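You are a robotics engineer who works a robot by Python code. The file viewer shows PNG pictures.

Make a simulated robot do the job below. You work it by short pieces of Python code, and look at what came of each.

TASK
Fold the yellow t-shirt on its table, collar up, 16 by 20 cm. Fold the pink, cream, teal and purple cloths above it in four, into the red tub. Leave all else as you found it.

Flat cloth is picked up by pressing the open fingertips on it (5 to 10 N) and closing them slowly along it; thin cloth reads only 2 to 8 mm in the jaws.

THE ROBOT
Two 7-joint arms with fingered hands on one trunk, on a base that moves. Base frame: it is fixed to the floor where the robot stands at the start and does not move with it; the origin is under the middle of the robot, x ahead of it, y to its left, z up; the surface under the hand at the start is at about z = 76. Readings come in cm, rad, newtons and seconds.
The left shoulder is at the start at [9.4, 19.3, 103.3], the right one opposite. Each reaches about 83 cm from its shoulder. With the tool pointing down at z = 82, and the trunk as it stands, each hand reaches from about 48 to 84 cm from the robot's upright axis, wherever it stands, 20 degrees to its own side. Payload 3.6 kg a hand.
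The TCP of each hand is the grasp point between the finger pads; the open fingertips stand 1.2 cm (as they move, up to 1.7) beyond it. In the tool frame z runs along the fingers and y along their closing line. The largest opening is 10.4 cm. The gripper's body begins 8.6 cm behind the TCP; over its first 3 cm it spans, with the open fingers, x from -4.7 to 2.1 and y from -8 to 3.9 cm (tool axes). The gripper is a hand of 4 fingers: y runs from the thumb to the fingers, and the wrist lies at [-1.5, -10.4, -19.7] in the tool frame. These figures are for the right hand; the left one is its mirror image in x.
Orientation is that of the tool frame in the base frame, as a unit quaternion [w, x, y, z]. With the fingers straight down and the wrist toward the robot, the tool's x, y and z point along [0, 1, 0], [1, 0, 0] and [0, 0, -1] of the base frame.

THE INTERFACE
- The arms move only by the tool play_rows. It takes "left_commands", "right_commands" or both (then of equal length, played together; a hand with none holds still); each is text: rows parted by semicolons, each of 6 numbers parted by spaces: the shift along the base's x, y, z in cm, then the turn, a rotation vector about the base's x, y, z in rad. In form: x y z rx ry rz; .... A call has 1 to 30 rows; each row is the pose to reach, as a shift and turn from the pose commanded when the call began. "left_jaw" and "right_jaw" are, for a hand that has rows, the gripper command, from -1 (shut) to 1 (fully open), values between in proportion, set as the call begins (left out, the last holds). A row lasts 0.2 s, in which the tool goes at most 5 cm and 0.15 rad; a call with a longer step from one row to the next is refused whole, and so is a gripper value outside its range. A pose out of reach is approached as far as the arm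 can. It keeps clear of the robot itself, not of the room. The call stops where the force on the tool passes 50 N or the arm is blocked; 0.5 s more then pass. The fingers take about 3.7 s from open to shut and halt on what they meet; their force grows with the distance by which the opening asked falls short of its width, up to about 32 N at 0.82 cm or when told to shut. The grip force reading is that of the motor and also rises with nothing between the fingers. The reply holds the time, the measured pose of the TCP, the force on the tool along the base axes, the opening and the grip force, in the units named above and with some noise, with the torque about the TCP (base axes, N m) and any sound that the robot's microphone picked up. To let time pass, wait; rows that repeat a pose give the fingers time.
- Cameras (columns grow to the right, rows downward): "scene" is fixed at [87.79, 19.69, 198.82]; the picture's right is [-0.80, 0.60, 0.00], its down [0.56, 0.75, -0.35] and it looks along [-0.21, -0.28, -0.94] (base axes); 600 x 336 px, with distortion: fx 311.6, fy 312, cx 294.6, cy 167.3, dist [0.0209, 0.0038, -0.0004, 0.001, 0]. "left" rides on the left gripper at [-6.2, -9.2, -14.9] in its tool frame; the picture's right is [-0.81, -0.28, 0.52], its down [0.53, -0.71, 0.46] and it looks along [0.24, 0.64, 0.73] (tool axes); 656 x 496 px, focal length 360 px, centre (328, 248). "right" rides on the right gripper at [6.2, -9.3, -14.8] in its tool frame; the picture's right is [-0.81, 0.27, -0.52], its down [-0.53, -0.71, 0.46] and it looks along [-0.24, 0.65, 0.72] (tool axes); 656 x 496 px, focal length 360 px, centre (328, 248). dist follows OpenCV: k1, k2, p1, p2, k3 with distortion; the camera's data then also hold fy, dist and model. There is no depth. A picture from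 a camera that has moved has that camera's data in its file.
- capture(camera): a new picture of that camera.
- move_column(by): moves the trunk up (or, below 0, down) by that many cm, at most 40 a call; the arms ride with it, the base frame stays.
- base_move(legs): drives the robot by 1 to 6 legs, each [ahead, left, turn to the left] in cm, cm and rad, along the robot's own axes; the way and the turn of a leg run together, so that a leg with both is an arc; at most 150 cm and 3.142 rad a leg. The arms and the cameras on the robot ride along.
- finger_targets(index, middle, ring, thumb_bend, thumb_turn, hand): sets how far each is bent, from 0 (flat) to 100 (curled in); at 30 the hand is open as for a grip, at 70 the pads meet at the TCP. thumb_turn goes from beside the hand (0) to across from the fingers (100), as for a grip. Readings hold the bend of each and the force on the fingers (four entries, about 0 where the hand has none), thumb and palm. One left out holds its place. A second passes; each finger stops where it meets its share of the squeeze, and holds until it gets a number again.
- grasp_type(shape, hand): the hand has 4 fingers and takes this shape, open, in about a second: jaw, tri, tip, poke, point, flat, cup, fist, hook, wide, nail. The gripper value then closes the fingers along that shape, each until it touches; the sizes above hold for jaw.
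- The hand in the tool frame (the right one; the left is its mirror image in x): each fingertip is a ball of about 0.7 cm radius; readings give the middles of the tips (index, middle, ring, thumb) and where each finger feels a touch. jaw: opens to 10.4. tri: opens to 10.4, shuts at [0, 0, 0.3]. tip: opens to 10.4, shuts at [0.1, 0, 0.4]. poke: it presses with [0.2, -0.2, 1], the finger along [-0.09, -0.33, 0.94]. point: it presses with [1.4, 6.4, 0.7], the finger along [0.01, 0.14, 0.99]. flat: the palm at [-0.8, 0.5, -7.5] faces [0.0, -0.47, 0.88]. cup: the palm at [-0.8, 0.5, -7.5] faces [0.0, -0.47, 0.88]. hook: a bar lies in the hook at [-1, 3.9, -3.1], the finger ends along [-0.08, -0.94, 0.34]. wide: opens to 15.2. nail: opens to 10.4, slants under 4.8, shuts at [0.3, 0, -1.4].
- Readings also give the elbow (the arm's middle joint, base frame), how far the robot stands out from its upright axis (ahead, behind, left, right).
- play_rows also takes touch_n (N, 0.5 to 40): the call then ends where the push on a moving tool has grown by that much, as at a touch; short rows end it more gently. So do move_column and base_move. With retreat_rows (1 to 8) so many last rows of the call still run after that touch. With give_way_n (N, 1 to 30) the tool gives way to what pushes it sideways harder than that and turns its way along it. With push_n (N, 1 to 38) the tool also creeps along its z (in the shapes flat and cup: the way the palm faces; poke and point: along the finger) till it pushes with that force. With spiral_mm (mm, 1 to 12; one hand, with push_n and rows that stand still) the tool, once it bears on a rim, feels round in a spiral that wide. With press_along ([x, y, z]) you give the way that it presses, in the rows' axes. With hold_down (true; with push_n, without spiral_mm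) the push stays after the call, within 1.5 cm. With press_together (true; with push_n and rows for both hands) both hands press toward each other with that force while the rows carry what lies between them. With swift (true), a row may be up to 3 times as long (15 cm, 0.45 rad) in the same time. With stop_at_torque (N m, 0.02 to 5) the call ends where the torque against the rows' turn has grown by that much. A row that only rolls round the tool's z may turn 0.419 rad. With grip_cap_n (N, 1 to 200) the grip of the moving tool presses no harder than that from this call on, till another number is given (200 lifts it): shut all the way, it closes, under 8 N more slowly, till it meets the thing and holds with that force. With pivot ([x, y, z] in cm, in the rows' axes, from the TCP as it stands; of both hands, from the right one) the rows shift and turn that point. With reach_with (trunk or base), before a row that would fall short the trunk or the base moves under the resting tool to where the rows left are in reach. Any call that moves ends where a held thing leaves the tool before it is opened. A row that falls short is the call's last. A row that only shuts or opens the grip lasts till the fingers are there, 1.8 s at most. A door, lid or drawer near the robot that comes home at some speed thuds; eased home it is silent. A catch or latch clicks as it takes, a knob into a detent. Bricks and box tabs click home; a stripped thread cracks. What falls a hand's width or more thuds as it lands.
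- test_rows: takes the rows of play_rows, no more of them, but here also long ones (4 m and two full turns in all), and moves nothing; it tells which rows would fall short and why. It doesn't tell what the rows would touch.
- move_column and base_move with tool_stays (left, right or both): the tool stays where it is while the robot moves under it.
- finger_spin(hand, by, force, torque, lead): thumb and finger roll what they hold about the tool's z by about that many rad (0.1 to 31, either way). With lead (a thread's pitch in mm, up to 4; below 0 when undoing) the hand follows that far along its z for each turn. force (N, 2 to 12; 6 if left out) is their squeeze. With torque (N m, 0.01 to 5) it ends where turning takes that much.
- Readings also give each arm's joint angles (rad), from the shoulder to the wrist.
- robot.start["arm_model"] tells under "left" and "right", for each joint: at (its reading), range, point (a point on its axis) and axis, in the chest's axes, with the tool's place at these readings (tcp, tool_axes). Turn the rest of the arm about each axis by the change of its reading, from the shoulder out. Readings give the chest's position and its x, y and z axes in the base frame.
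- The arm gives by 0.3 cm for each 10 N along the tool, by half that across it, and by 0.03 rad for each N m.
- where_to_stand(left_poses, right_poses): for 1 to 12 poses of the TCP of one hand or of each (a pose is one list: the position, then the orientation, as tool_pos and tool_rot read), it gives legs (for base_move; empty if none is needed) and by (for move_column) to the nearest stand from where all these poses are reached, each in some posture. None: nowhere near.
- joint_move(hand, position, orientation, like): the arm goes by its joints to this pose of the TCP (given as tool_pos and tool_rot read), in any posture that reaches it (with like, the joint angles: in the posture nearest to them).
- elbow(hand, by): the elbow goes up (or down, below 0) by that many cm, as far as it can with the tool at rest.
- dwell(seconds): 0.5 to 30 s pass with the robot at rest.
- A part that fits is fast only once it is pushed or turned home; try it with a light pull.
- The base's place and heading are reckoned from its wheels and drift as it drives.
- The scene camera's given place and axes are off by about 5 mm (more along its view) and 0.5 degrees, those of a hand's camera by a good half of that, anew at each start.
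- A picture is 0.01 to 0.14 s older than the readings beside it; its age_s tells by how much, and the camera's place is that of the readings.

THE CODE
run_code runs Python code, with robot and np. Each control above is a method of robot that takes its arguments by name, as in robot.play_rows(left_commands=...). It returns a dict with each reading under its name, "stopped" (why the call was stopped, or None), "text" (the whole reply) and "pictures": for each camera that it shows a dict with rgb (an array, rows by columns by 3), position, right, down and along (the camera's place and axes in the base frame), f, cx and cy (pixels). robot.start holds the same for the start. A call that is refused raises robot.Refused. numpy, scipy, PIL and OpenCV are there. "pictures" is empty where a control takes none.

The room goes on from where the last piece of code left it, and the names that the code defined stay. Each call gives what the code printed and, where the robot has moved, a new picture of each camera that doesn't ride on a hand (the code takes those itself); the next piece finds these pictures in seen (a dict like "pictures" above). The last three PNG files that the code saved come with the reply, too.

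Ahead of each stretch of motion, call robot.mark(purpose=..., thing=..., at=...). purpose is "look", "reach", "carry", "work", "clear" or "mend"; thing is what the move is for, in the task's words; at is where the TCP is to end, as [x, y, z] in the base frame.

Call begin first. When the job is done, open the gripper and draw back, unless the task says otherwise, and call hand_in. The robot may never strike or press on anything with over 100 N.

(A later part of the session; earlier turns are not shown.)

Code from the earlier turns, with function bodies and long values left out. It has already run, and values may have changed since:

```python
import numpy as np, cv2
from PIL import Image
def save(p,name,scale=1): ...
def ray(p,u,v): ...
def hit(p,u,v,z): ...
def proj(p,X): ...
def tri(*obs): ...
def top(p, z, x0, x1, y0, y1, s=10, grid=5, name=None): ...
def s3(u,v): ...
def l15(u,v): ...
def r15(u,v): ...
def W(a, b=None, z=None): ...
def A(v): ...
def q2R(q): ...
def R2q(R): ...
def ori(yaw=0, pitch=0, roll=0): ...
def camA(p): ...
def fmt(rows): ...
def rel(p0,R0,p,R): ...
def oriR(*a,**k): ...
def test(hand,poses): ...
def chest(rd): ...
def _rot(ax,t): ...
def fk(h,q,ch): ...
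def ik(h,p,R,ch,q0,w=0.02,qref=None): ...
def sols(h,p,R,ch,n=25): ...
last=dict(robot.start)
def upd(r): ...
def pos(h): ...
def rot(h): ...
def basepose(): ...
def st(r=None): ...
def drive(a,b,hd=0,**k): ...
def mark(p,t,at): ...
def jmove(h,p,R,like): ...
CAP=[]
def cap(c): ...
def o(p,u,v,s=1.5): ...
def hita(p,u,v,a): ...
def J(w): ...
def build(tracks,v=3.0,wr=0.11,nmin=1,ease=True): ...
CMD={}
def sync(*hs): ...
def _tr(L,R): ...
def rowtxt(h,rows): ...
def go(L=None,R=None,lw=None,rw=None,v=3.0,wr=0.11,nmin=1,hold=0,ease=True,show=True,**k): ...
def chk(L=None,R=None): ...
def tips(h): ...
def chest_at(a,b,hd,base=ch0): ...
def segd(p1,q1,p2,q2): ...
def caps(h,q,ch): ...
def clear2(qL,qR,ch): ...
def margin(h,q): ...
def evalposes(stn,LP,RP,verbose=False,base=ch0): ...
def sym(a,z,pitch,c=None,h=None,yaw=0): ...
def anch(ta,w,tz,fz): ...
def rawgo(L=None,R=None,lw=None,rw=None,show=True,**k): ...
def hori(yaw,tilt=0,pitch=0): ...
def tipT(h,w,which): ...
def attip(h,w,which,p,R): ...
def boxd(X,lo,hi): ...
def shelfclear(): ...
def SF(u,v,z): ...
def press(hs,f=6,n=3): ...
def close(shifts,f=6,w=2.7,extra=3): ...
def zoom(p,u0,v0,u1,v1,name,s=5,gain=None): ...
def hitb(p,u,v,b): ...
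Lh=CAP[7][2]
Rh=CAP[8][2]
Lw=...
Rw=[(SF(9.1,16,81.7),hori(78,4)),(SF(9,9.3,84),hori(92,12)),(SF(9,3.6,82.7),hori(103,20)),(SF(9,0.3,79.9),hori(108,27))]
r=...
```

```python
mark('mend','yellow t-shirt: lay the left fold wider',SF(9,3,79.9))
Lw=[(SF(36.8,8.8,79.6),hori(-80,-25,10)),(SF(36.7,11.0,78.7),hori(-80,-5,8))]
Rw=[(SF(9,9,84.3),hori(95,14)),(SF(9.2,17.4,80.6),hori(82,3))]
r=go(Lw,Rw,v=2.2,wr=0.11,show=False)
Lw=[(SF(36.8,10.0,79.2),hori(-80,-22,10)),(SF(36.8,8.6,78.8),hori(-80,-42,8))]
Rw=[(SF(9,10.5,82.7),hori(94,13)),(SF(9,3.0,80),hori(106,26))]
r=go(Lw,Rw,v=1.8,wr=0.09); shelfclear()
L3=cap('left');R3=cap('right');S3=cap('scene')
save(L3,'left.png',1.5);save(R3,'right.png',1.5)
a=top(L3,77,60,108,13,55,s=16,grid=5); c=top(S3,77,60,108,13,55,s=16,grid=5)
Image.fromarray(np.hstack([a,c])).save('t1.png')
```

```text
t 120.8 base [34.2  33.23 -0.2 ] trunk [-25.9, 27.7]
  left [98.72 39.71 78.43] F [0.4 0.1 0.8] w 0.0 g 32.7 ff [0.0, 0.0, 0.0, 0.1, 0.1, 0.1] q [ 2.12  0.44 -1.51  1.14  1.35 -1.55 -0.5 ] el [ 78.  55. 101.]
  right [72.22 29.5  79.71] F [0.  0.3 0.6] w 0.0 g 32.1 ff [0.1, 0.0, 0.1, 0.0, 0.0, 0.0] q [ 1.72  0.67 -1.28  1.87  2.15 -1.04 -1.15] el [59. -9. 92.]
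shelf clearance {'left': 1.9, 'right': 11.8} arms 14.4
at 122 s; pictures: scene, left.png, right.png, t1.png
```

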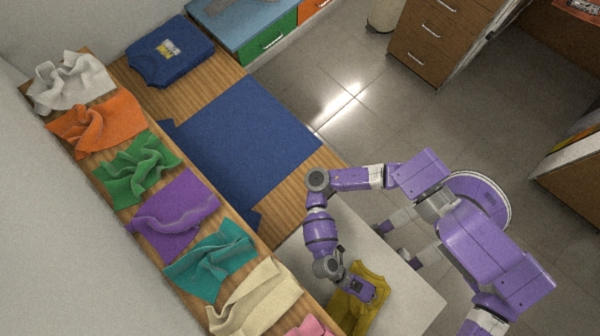

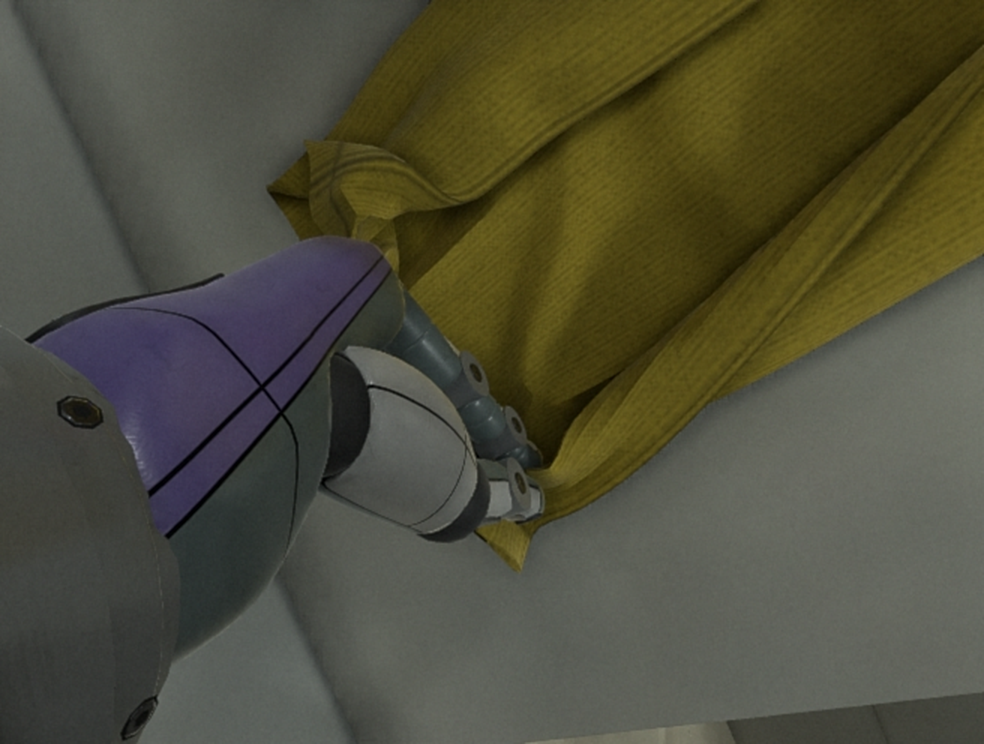

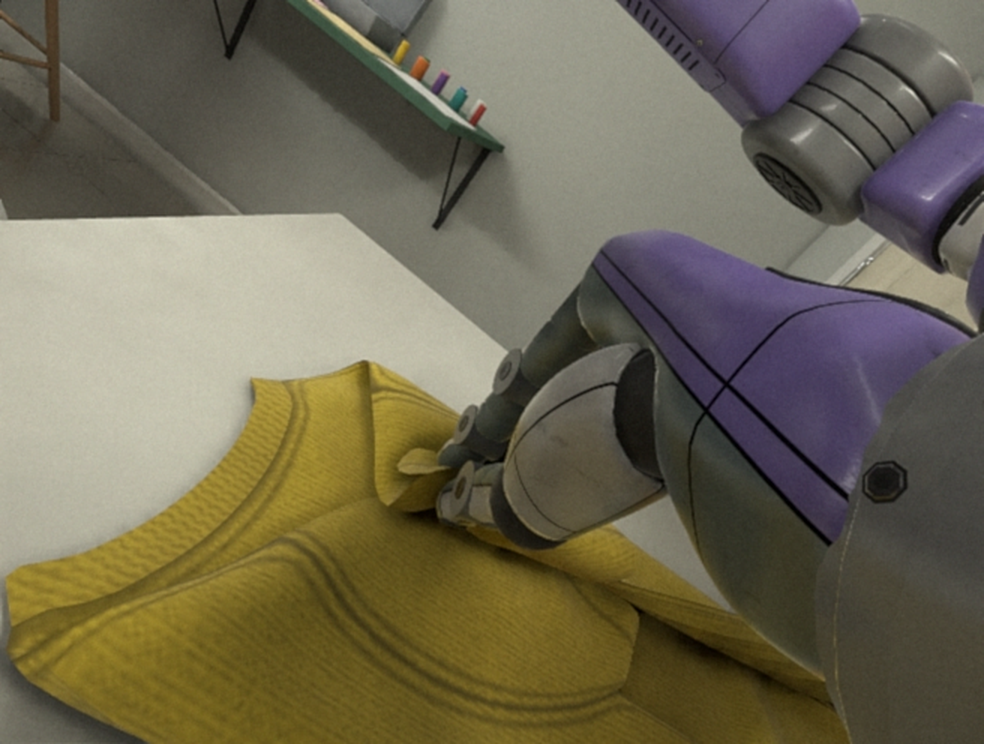

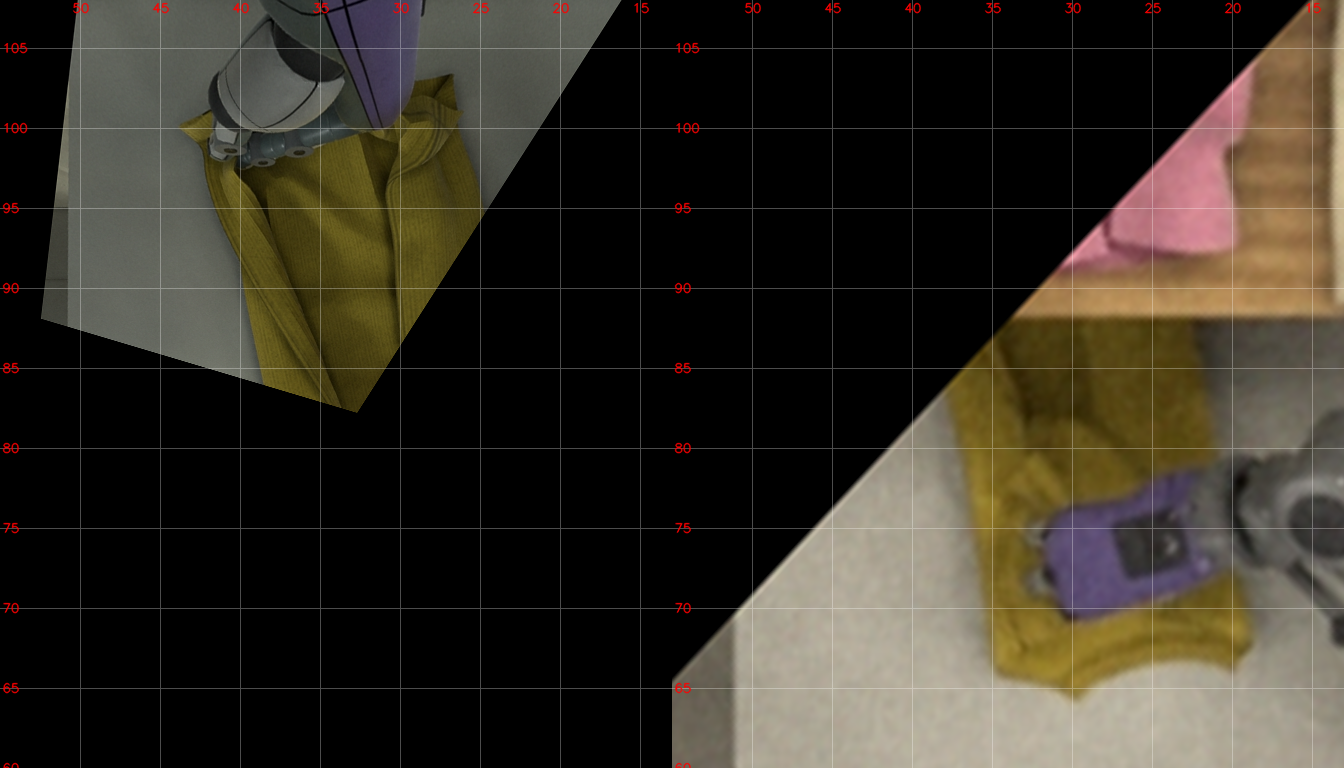

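```python
mark('work','yellow t-shirt: let go and smooth the left side',SF(9,-5,79))
r=go([(SF(36.8,7.0,78.8),hori(-80,-30,6))],[(SF(9,2.8,79.9),hori(105,22))],v=1,wr=0.08,show=False)
RR=hori(102,-15)
r=go([(SF(36.8,5.6,78.8),hori(-80,-8,3))],[(SF(9,1.9,80.1),hori(104,5))],lw=2.2,rw=3,nmin=6,show=False)
Lw=[(SF(36.8,5.2,78.5),hori(-80,-2,1)),(SF(36.8,3.8,78.45),hori(-80,0,0)),(SF(36.8,2.3,78.4),hori(-80,0,0))]
Rw=[attip('right',3,'mid',p,RR) for p in (SF(10.4,4.6,78.9),SF(10.4,1,78.55),SF(10.2,-3,78.45))]
r=go(Lw,Rw,v=0.9,wr=0.09); shelfclear()
L3=cap('left');R3=cap('right');S3=cap('scene')
save(L3,'left.png',1.5);save(R3,'right.png',1.5)
a=top(L3,77,60,108,13,55,s=12,grid=5); b=top(R3,77,60,108,13,55,s=12,grid=5); c=top(S3,77,60,108,13,55,s=12,grid=5)
Image.fromarray(np.hstack([a,b,c])).save('t1.png')
```

```text
t 128.7 base [34.2  33.22 -0.2 ] trunk [-25.9, 27.7]
  left [99.77 33.48 78.03] F [0.  0.1 0.5] w 2.28 g 0.0 ff [0.0, 0.0, 0.0, 0.1, 0.0, 0.1] q [ 1.9   0.6  -1.18  1.17  1.68 -1.18 -0.77] el [76. 60. 96.]
  right [73.82 21.6  79.08] F [-0.1 -0.1  0. ] w 3.1 g 0.1 ff [0.1, 0.0, 0.1, 0.0, 0.0, 0.2] q [ 2.14  0.63 -1.57  2.01  1.73 -1.24 -0.63] el [ 63.  -8. 102.]
shelf clearance {'left': 4.6, 'right': 7.5} arms 19.7
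at 129 s; pictures: scene, left.png, right.png, t1.png
```

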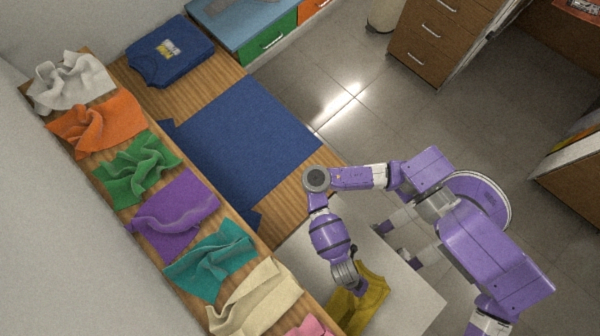

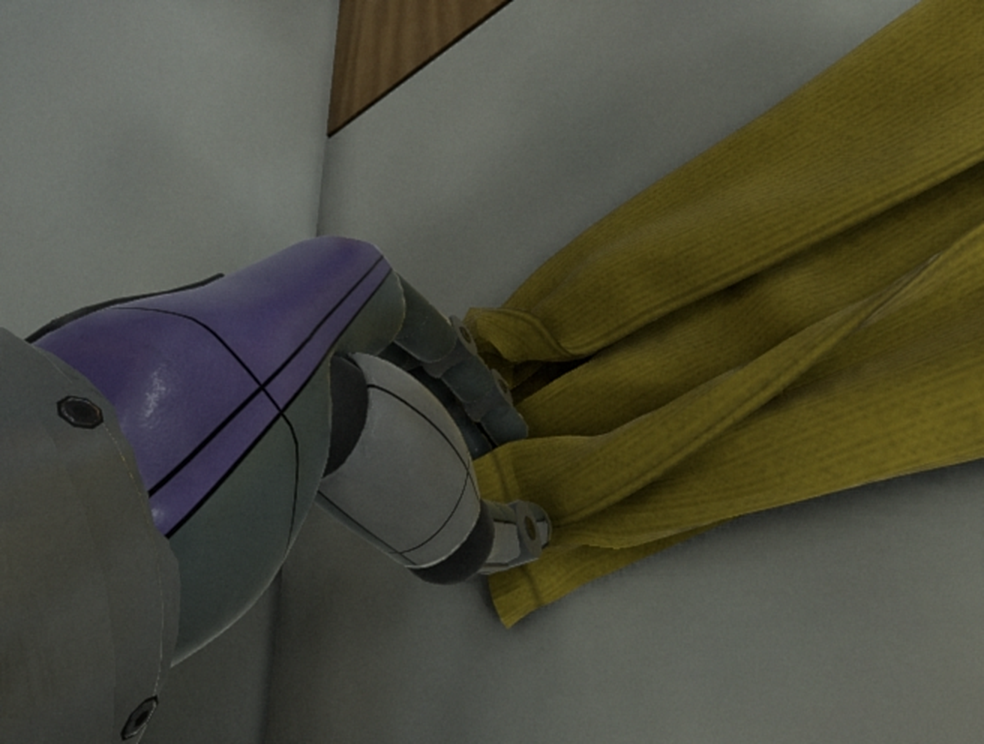

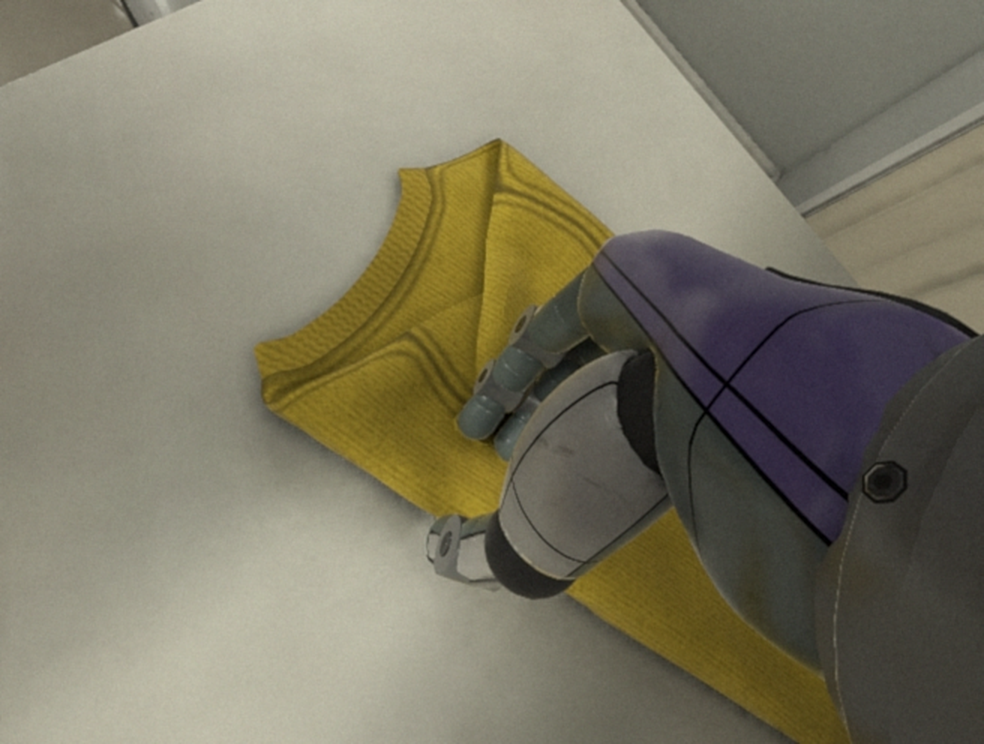

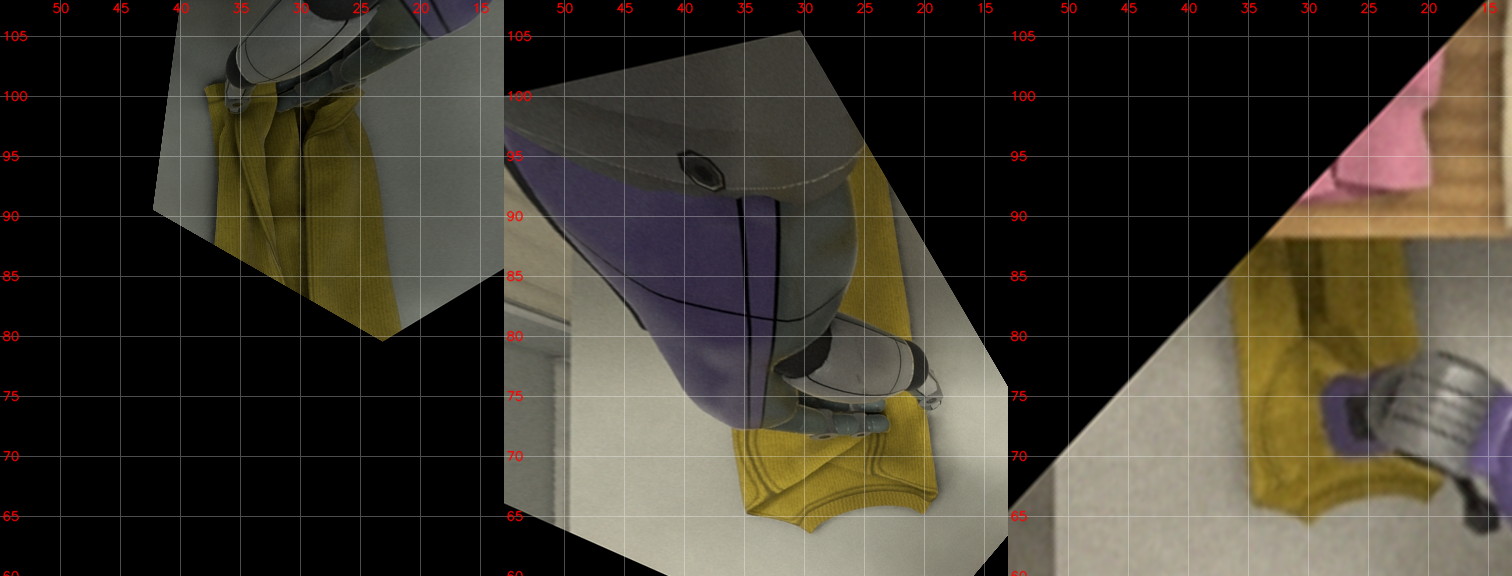

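```python
r=go(L=[(SF(36.8,5.3,78.4),hori(-80,0,0))],v=0.8,show=False)
L3=cap('left'); a=top(L3,77,75,108,18,48,s=16,grid=5)
mark('reach','yellow t-shirt: collar end',SF(14,9,88))
Lw=[(SF(36.3,5.6,81),hori(-78,3,5)),(SF(26,8,82.5),hori(-70,10,5)),(SF(17,11,86),hori(-60,8,0))]
Rw=[(SF(9.5,-5.5,81.5),hori(100,-12)),(SF(10,-8,84),hori(85,-5)),(SF(12,-9,87),hori(68,0))]
r=chk(Lw,Rw)
if 'every row' in r['text']:
    r=go(Lw,Rw,v=2.4,wr=0.1); shelfclear()
    L3=cap('left');R3=cap('right');S3=cap('scene')
    save(L3,'left.png',1.5);save(R3,'right.png',1.5)
    a2=top(L3,77,60,108,13,48,s=11,grid=5); b=top(R3,77,60,108,13,48,s=11,grid=5); c=top(S3,77,60,108,13,48,s=11,grid=5)
    Image.fromarray(np.hstack([a,a2,b,c])).save('t1.png')
```

```text
every row is in reach
t 133.4 base [34.2  33.23 -0.2 ] trunk [-25.9, 27.7]
  left [78.78 38.81 85.57] F [0.  0.2 0.3] w 1.99 g 0.0 ff [0.1, 0.1, 0.1, 0.0, 0.1, 0.0] q [ 1.78  1.32 -1.08  2.42  1.37 -0.93  0.27] el [ 62.  77. 100.]
  right [77.19 18.2  86.75] F [ 0.2 -0.1 -0.2] w 3.1 g 0.1 ff [0.0, 0.0, 0.1, 0.0, 0.1, 0.1] q [ 2.2   0.9  -1.44  2.07  1.78 -1.05 -0.24] el [ 56. -14. 103.]
shelf clearance {'left': 8.7, 'right': 6.9} arms 14.9
at 133 s; pictures: scene, left.png, right.png, t1.png
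```

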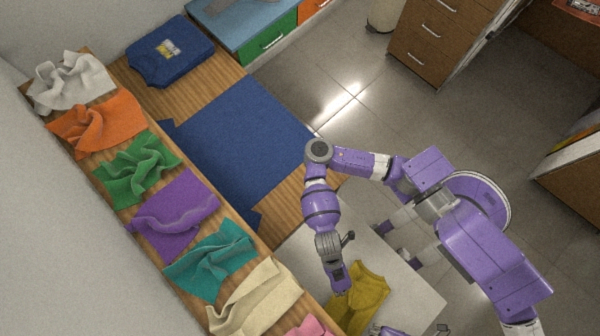

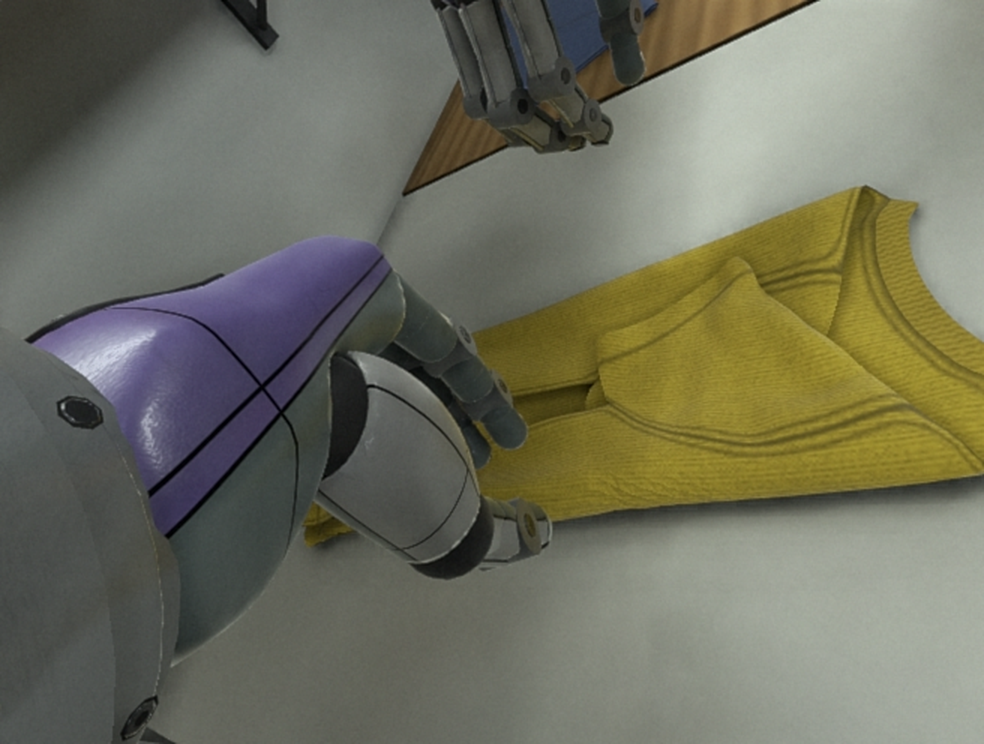

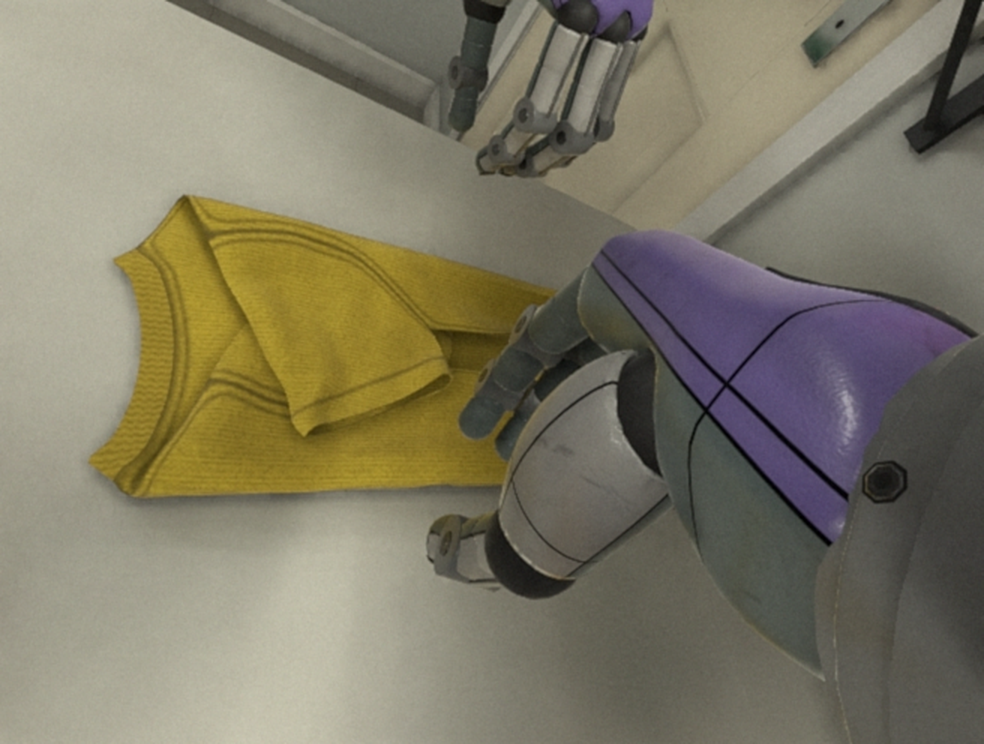

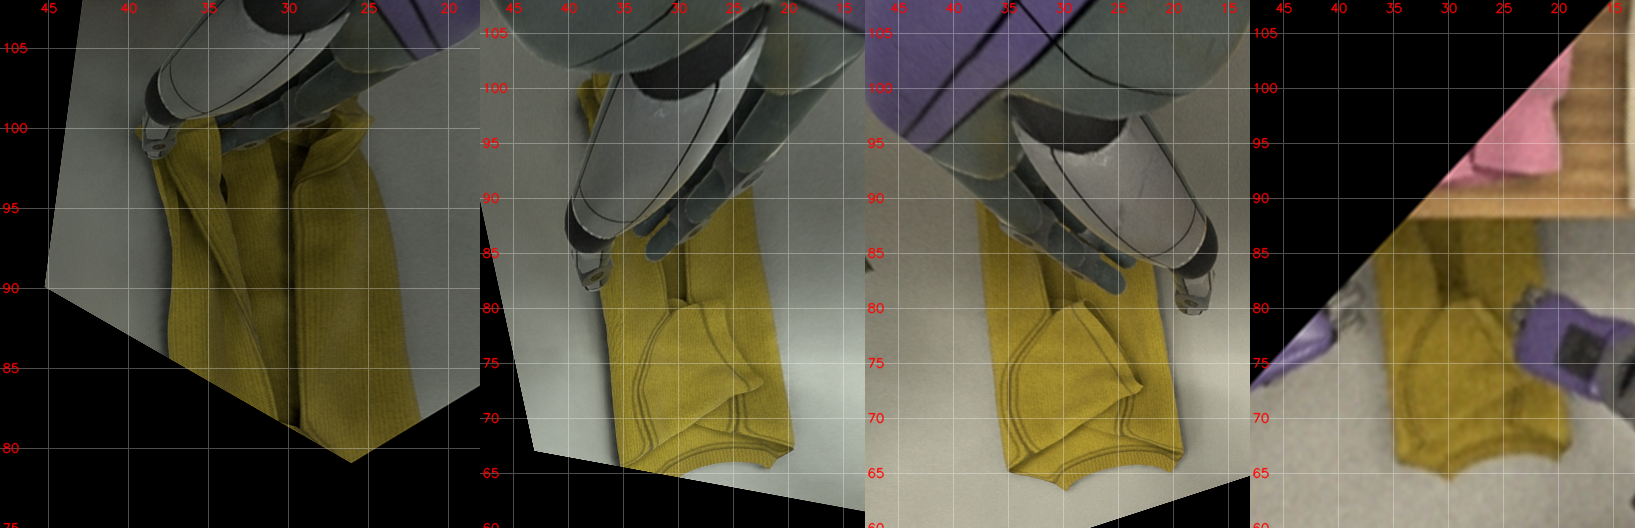

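```python
SO=np.array([64.3,26.85]); SA=np.radians(8)
mark('reach','yellow t-shirt: shoulder corners',SF(4.5,5.9,77.6))
r=drive(19,20.5,0.14); st(r); sync()
Lw=[(SF(4,6.8,82),hori(8-24,0))]
Rw=[(SF(3.6,-6.6,82),hori(8+24,0))]
r=chk(Lw,Rw)
if 'every row' in r['text']:
    r=go(Lw,Rw,lw=3.5,rw=3.5,v=2.4,wr=0.11); shelfclear()
    L3=cap('left');R3=cap('right');S3=cap('scene')
    save(L3,'left.png',1.5);save(R3,'right.png',1.5)
    a2=top(L3,76.8,58,108,13,48,s=14,grid=5); b=top(R3,76.8,58,108,13,48,s=14,grid=5); c=top(S3,76.8,58,108,13,48,s=14,grid=5)
    Image.fromarray(np.hstack([a2,b,c])).save('t1.png')
```

```text
t 135.3 base [19.03 20.79  0.15] trunk [-25.7, 27.9]
  left [59.37 41.01 85.52] F [-0.3  0.  -0.3] w 1.99 g 0.1 ff [0.0, 0.1, 0.0, 0.0, 0.0, 0.0] q [ 1.78  1.32 -1.08  2.42  1.37 -0.93  0.27] el [ 31.  72. 100.]
  right [64.81 21.07 86.71] F [0.1 0.2 0. ] w 3.1 g 0.1 ff [0.1, 0.1, 0.1, 0.1, 0.1, 0.0] q [ 2.2   0.9  -1.44  2.07  1.78 -1.06 -0.24] el [ 56. -16. 103.]
every row is in reach
t 138.0 base [18.98 20.76  0.15] trunk [-25.7, 27.9]
  left [67.26 34.11 82.06] F [-0.1  0.3 -0.1] w 3.22 g 0.0 ff [0.0, 0.1, 0.1, 0.0, 0.0, 0.0] q [ 1.84  0.76 -1.2   2.21  0.9  -1.42  0.92] el [45. 64. 95.]
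  right [68.78 20.8  82.07] F [-0.1 -0.1  0. ] w 3.51 g 0.0 ff [0.0, 0.1, 0.0, 0.0, 0.1, 0.1] q [ 2.14  0.84 -1.54  2.23  0.97 -1.24  1.08] el [ 57. -15. 102.]
shelf clearance {'left': 23.4, 'right': 21.4} arms 5.6
at 138 s; pictures: scene, left.png, right.png, t1.png
```

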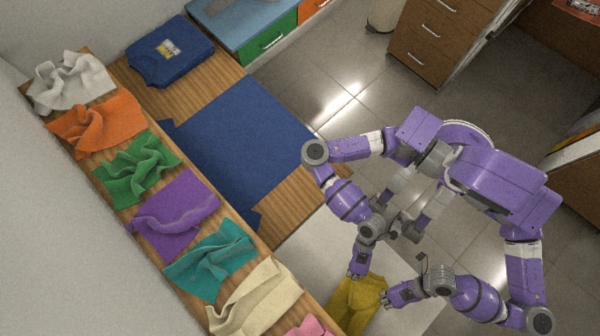

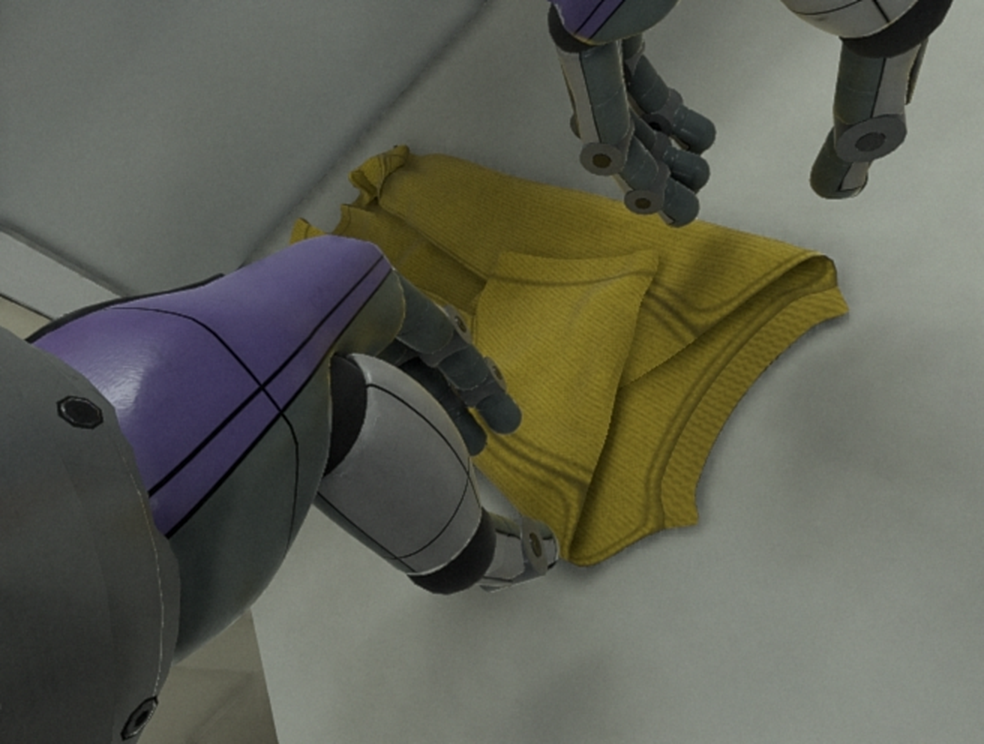

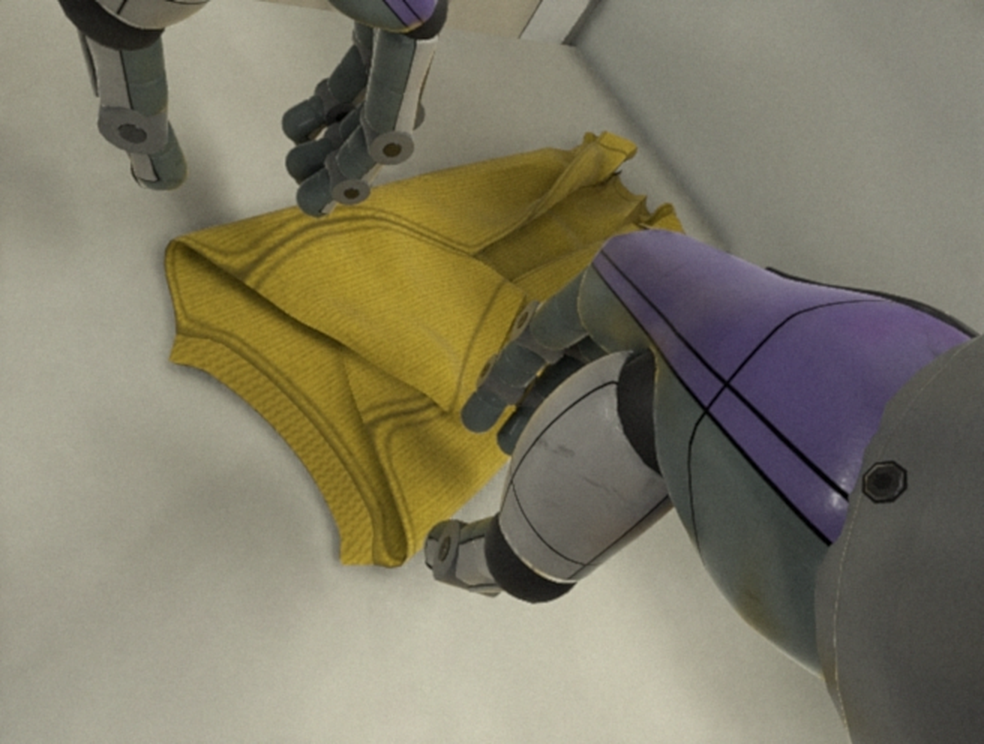

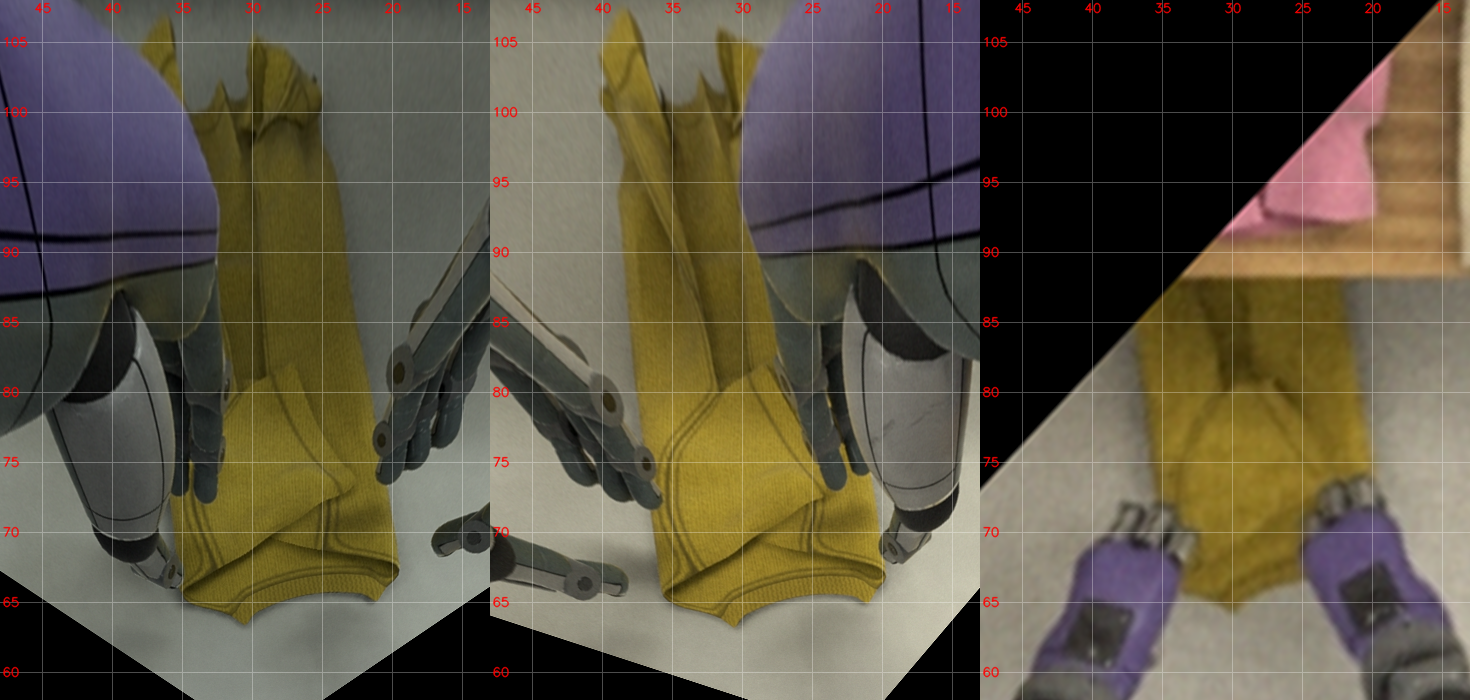

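```python
SO=np.array([64.1,27.3])
r=go([(SF(4.5,6.0,78.8),hori(8-23,0)),SF(4.5,6.0,77.55)],[(SF(4.0,-5.8,78.8),hori(8+23,0)),SF(4.0,-5.8,77.55)],v=1.2,show=False)
r=press(['left','right'],7); st()
r=close({'left':1.2,'right':1.3},f=7,w=3.5)
print(last['left_fingertips'],last['right_fingertips'])
L3=cap('left');R3=cap('right')
save(L3,'left.png',1.5);save(R3,'right.png',1.5)
```

```text
t 141.1 base [18.98 20.76  0.15] trunk [-25.7, 27.9]
  left [67.69 33.84 77.46] F [-0.   0.8  5.8] w 3.31 g 0.0 ff [0.1, 0.1, 0.0, 0.1, 0.0, 0.0] q [ 1.76  0.76 -1.27  2.18  0.77 -1.35  0.95] el [45. 64. 93.]
  right [68.86 22.11 77.46] F [ 0.3 -0.3  5.3] w 3.59 g 0.1 ff [0.1, 0.0, 0.0, 0.1, 0.0, 0.0] q [ 2.06  0.78 -1.61  2.2   0.82 -1.2   1.15] el [ 58. -13.  99.]
t 143.6 base [18.98 20.76  0.15] trunk [-25.7, 27.9]
  left [68.77 33.45 77.49] F [-0.6 -0.   6.4] w 0.0 g 32.0 ff [0.1, 0.1, 0.1, 0.0, 0.0, 0.0] q [ 1.77  0.73 -1.26  2.13  0.78 -1.34  0.93] el [46. 63. 93.]
  right [69.92 22.82 77.55] F [0.8 0.9 6.8] w 0.0 g 31.9 ff [0.0, 0.0, 0.1, 0.0, 0.0, 0.0] q [ 2.06  0.76 -1.61  2.15  0.82 -1.2   1.14] el [ 58. -13.  99.]
[[-0.65, 0.61, 0.54], [1.27, 0.22, 0.26], [2.8, 0.03, -0.07], [-0.16, -0.7, 0.38]] [[0.75, 0.42, 0.45], [-1.03, 0.43, 0.49], [-2.72, 0.01, 0.02], [0.0, -0.71, 0.4]]
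at 144 s; pictures: scene, left.png, right.png
```

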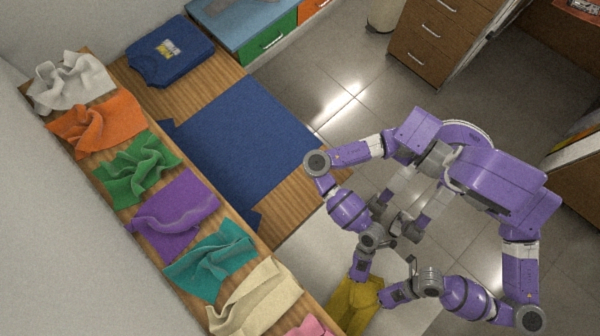

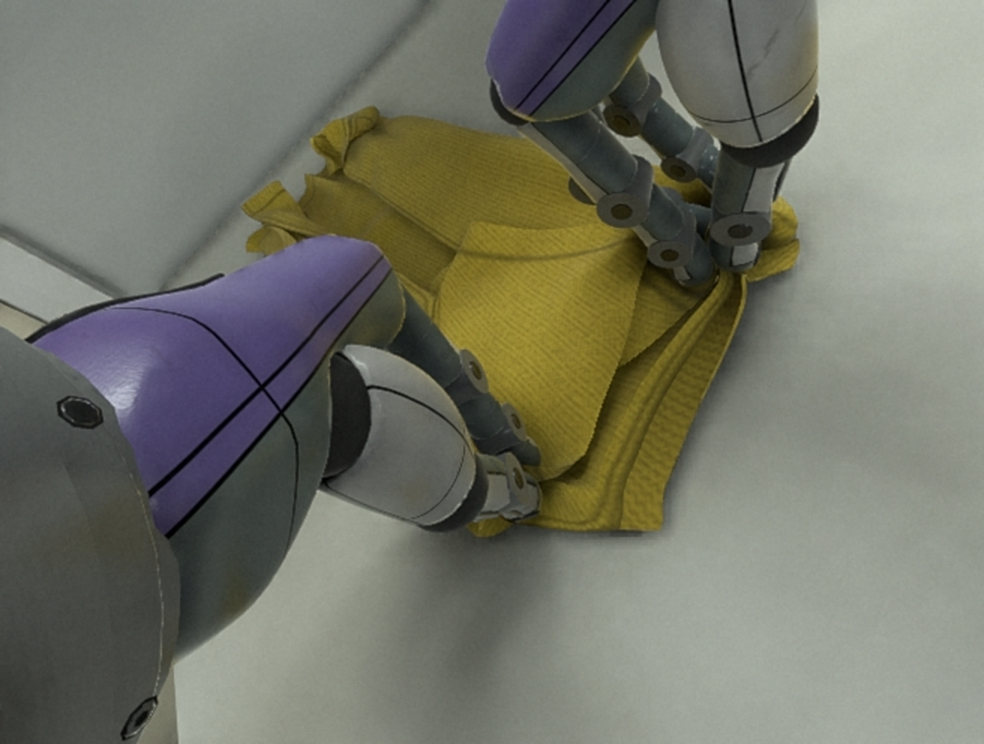

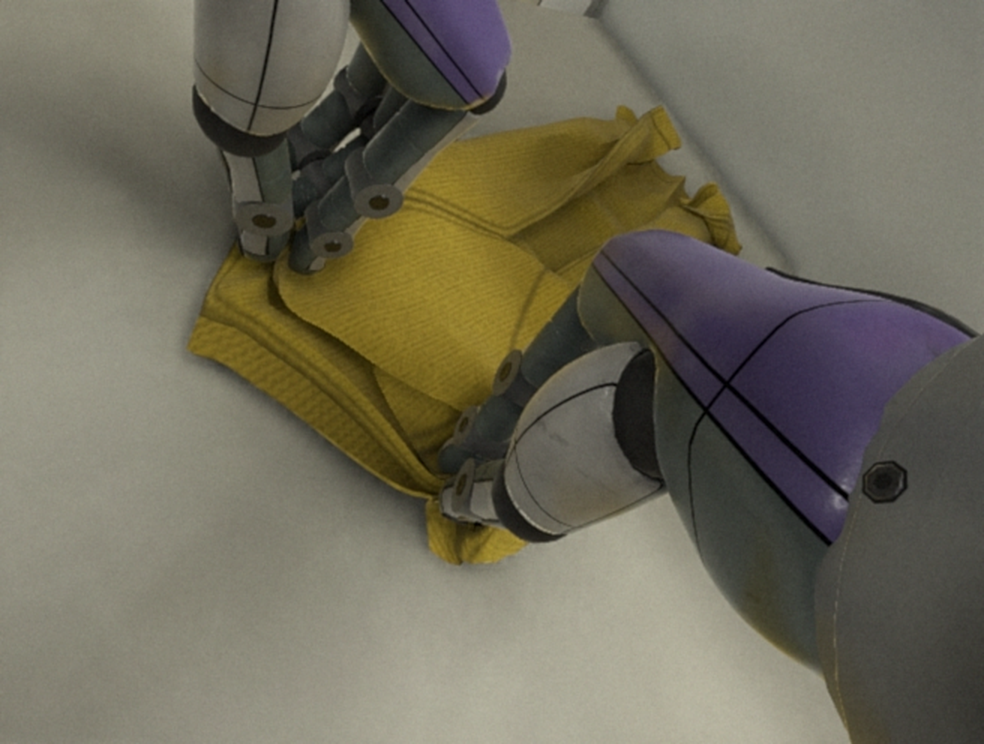

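```python
mark('work','yellow t-shirt: fold the collar half over',SF(36.3,5.5,80.5))
def two(u,z,pitch,h=5.5,sp=23,du=0.0):
    return (SF(u+du,h,z),hori(8-sp,0,pitch)),(SF(u-du,-h,z),hori(8+sp,0,pitch))
wp=[two(6.0,80.5,3,du=0.15),two(8.8,84.8,10,du=0.1),two(13.5,88.8,20)]
Lw=[w[0] for w in wp];Rw=[w[1] for w in wp]
r=chk(Lw,Rw)
if 'every row' in r['text']:
    r=go(Lw,Rw,v=1.6,wr=0.09); shelfclear()
    L3=cap('left');R3=cap('right');S3=cap('scene')
    save(L3,'left.png',1.5);save(R3,'right.png',1.5)
```

```text
every row is in reach
t 146.5 base [18.98 20.76  0.15] trunk [-25.7, 27.9]
  left [76.72 34.68 88.47] F [ 0.1 -0.8  0.6] w 0.0 g 31.9 ff [0.0, 0.0, 0.0, 0.0, 0.0, 0.0] q [ 1.89  0.71 -1.17  2.07  0.66 -1.26  0.87] el [47. 63. 96.]
  right [78.22 23.71 88.49] F [-0.1  0.3 -0.4] w 0.0 g 31.6 ff [0.0, 0.0, 0.1, 0.0, 0.1, 0.0] q [ 2.2   0.72 -1.52  2.07  0.71 -1.23  1.04] el [ 59. -11. 103.]
shelf clearance {'left': 14.9, 'right': 13.2} arms 2.8
at 147 s; pictures: scene, left.png, right.png
```

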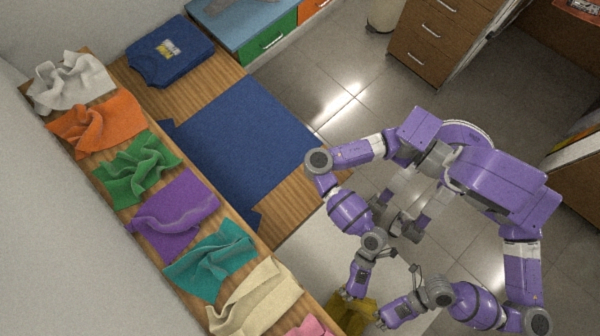

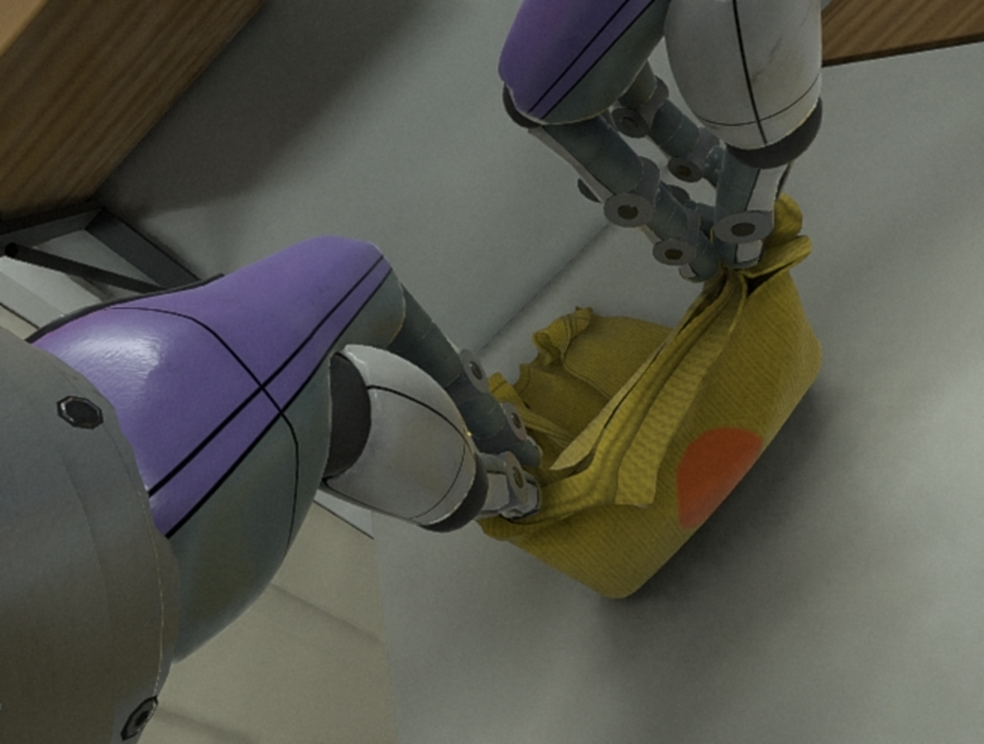

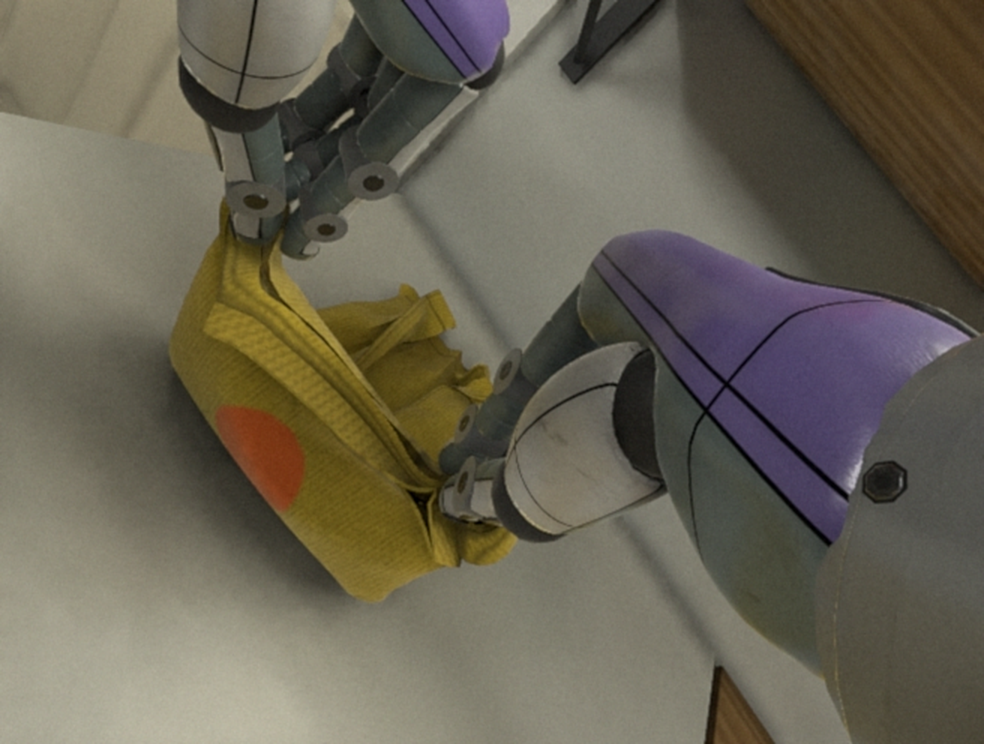

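```python
b0=basepose()
r=drive(b0[0]+13.3*np.cos(SA),b0[1]+13.3*np.sin(SA),0.145); st(r); shelfclear()
CMD['left']=(pos('left')+[0,0,0.3],rot('left')); CMD['right']=(pos('right')+[0,0,0.3],rot('right'))
wp=[two(31.5,85.6,20),two(35,82.6,12),two(36.2,81,-3)]
Lw=[w[0] for w in wp];Rw=[w[1] for w in wp]
r=chk(Lw,Rw)
if 'every row' in r['text']:
    r=go(Lw[:2],Rw[:2],v=1.6,wr=0.09); shelfclear()
    L3=cap('left');R3=cap('right');S3=cap('scene')
    save(L3,'left.png',1.5);save(R3,'right.png',1.5)
    top(S3,77.5,70,100,13,48,s=20,grid=5,name='t1.png')
```

```text
t 148.6 base [31.9  22.61  0.15] trunk [-25.7, 27.9]
  left [89.9  36.57 88.43] F [-0.7 -0.8 -0.1] w 0.0 g 32.0 ff [0.0, 0.0, 0.1, 0.1, 0.0, 0.1] q [ 1.89  0.71 -1.17  2.07  0.66 -1.26  0.87] el [60. 65. 96.]
  right [91.38 25.56 88.42] F [-0.1  0.4 -0.3] w 0.0 g 31.7 ff [0.0, 0.0, 0.0, 0.1, 0.0, 0.1] q [ 2.21  0.72 -1.52  2.07  0.71 -1.23  1.04] el [ 72.  -9. 103.]
shelf clearance {'left': 6.6, 'right': 5.0} arms 2.8
every row is in reach
t 151.0 base [31.95 22.62  0.15] trunk [-25.7, 27.9]
  left [98.   37.59 82.32] F [-0.4 -0.8  0.4] w 0.0 g 32.0 ff [0.1, 0.0, 0.0, 0.1, 0.1, 0.0] q [ 1.88  0.55 -1.21  1.61  0.77 -1.07  0.64] el [63. 61. 95.]
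  right [99.54 26.69 82.33] F [-0.1  0.4 -0.1] w 0.0 g 32.1 ff [0.0, 0.1, 0.1, 0.0, 0.0, 0.1] q [ 2.13  0.57 -1.56  1.61  0.85 -0.98  0.82] el [ 74.  -5. 101.]
shelf clearance {'left': 3.4, 'right': 2.4} arms 2.7
at 152 s; pictures: scene, left.png, right.png, t1.png
```

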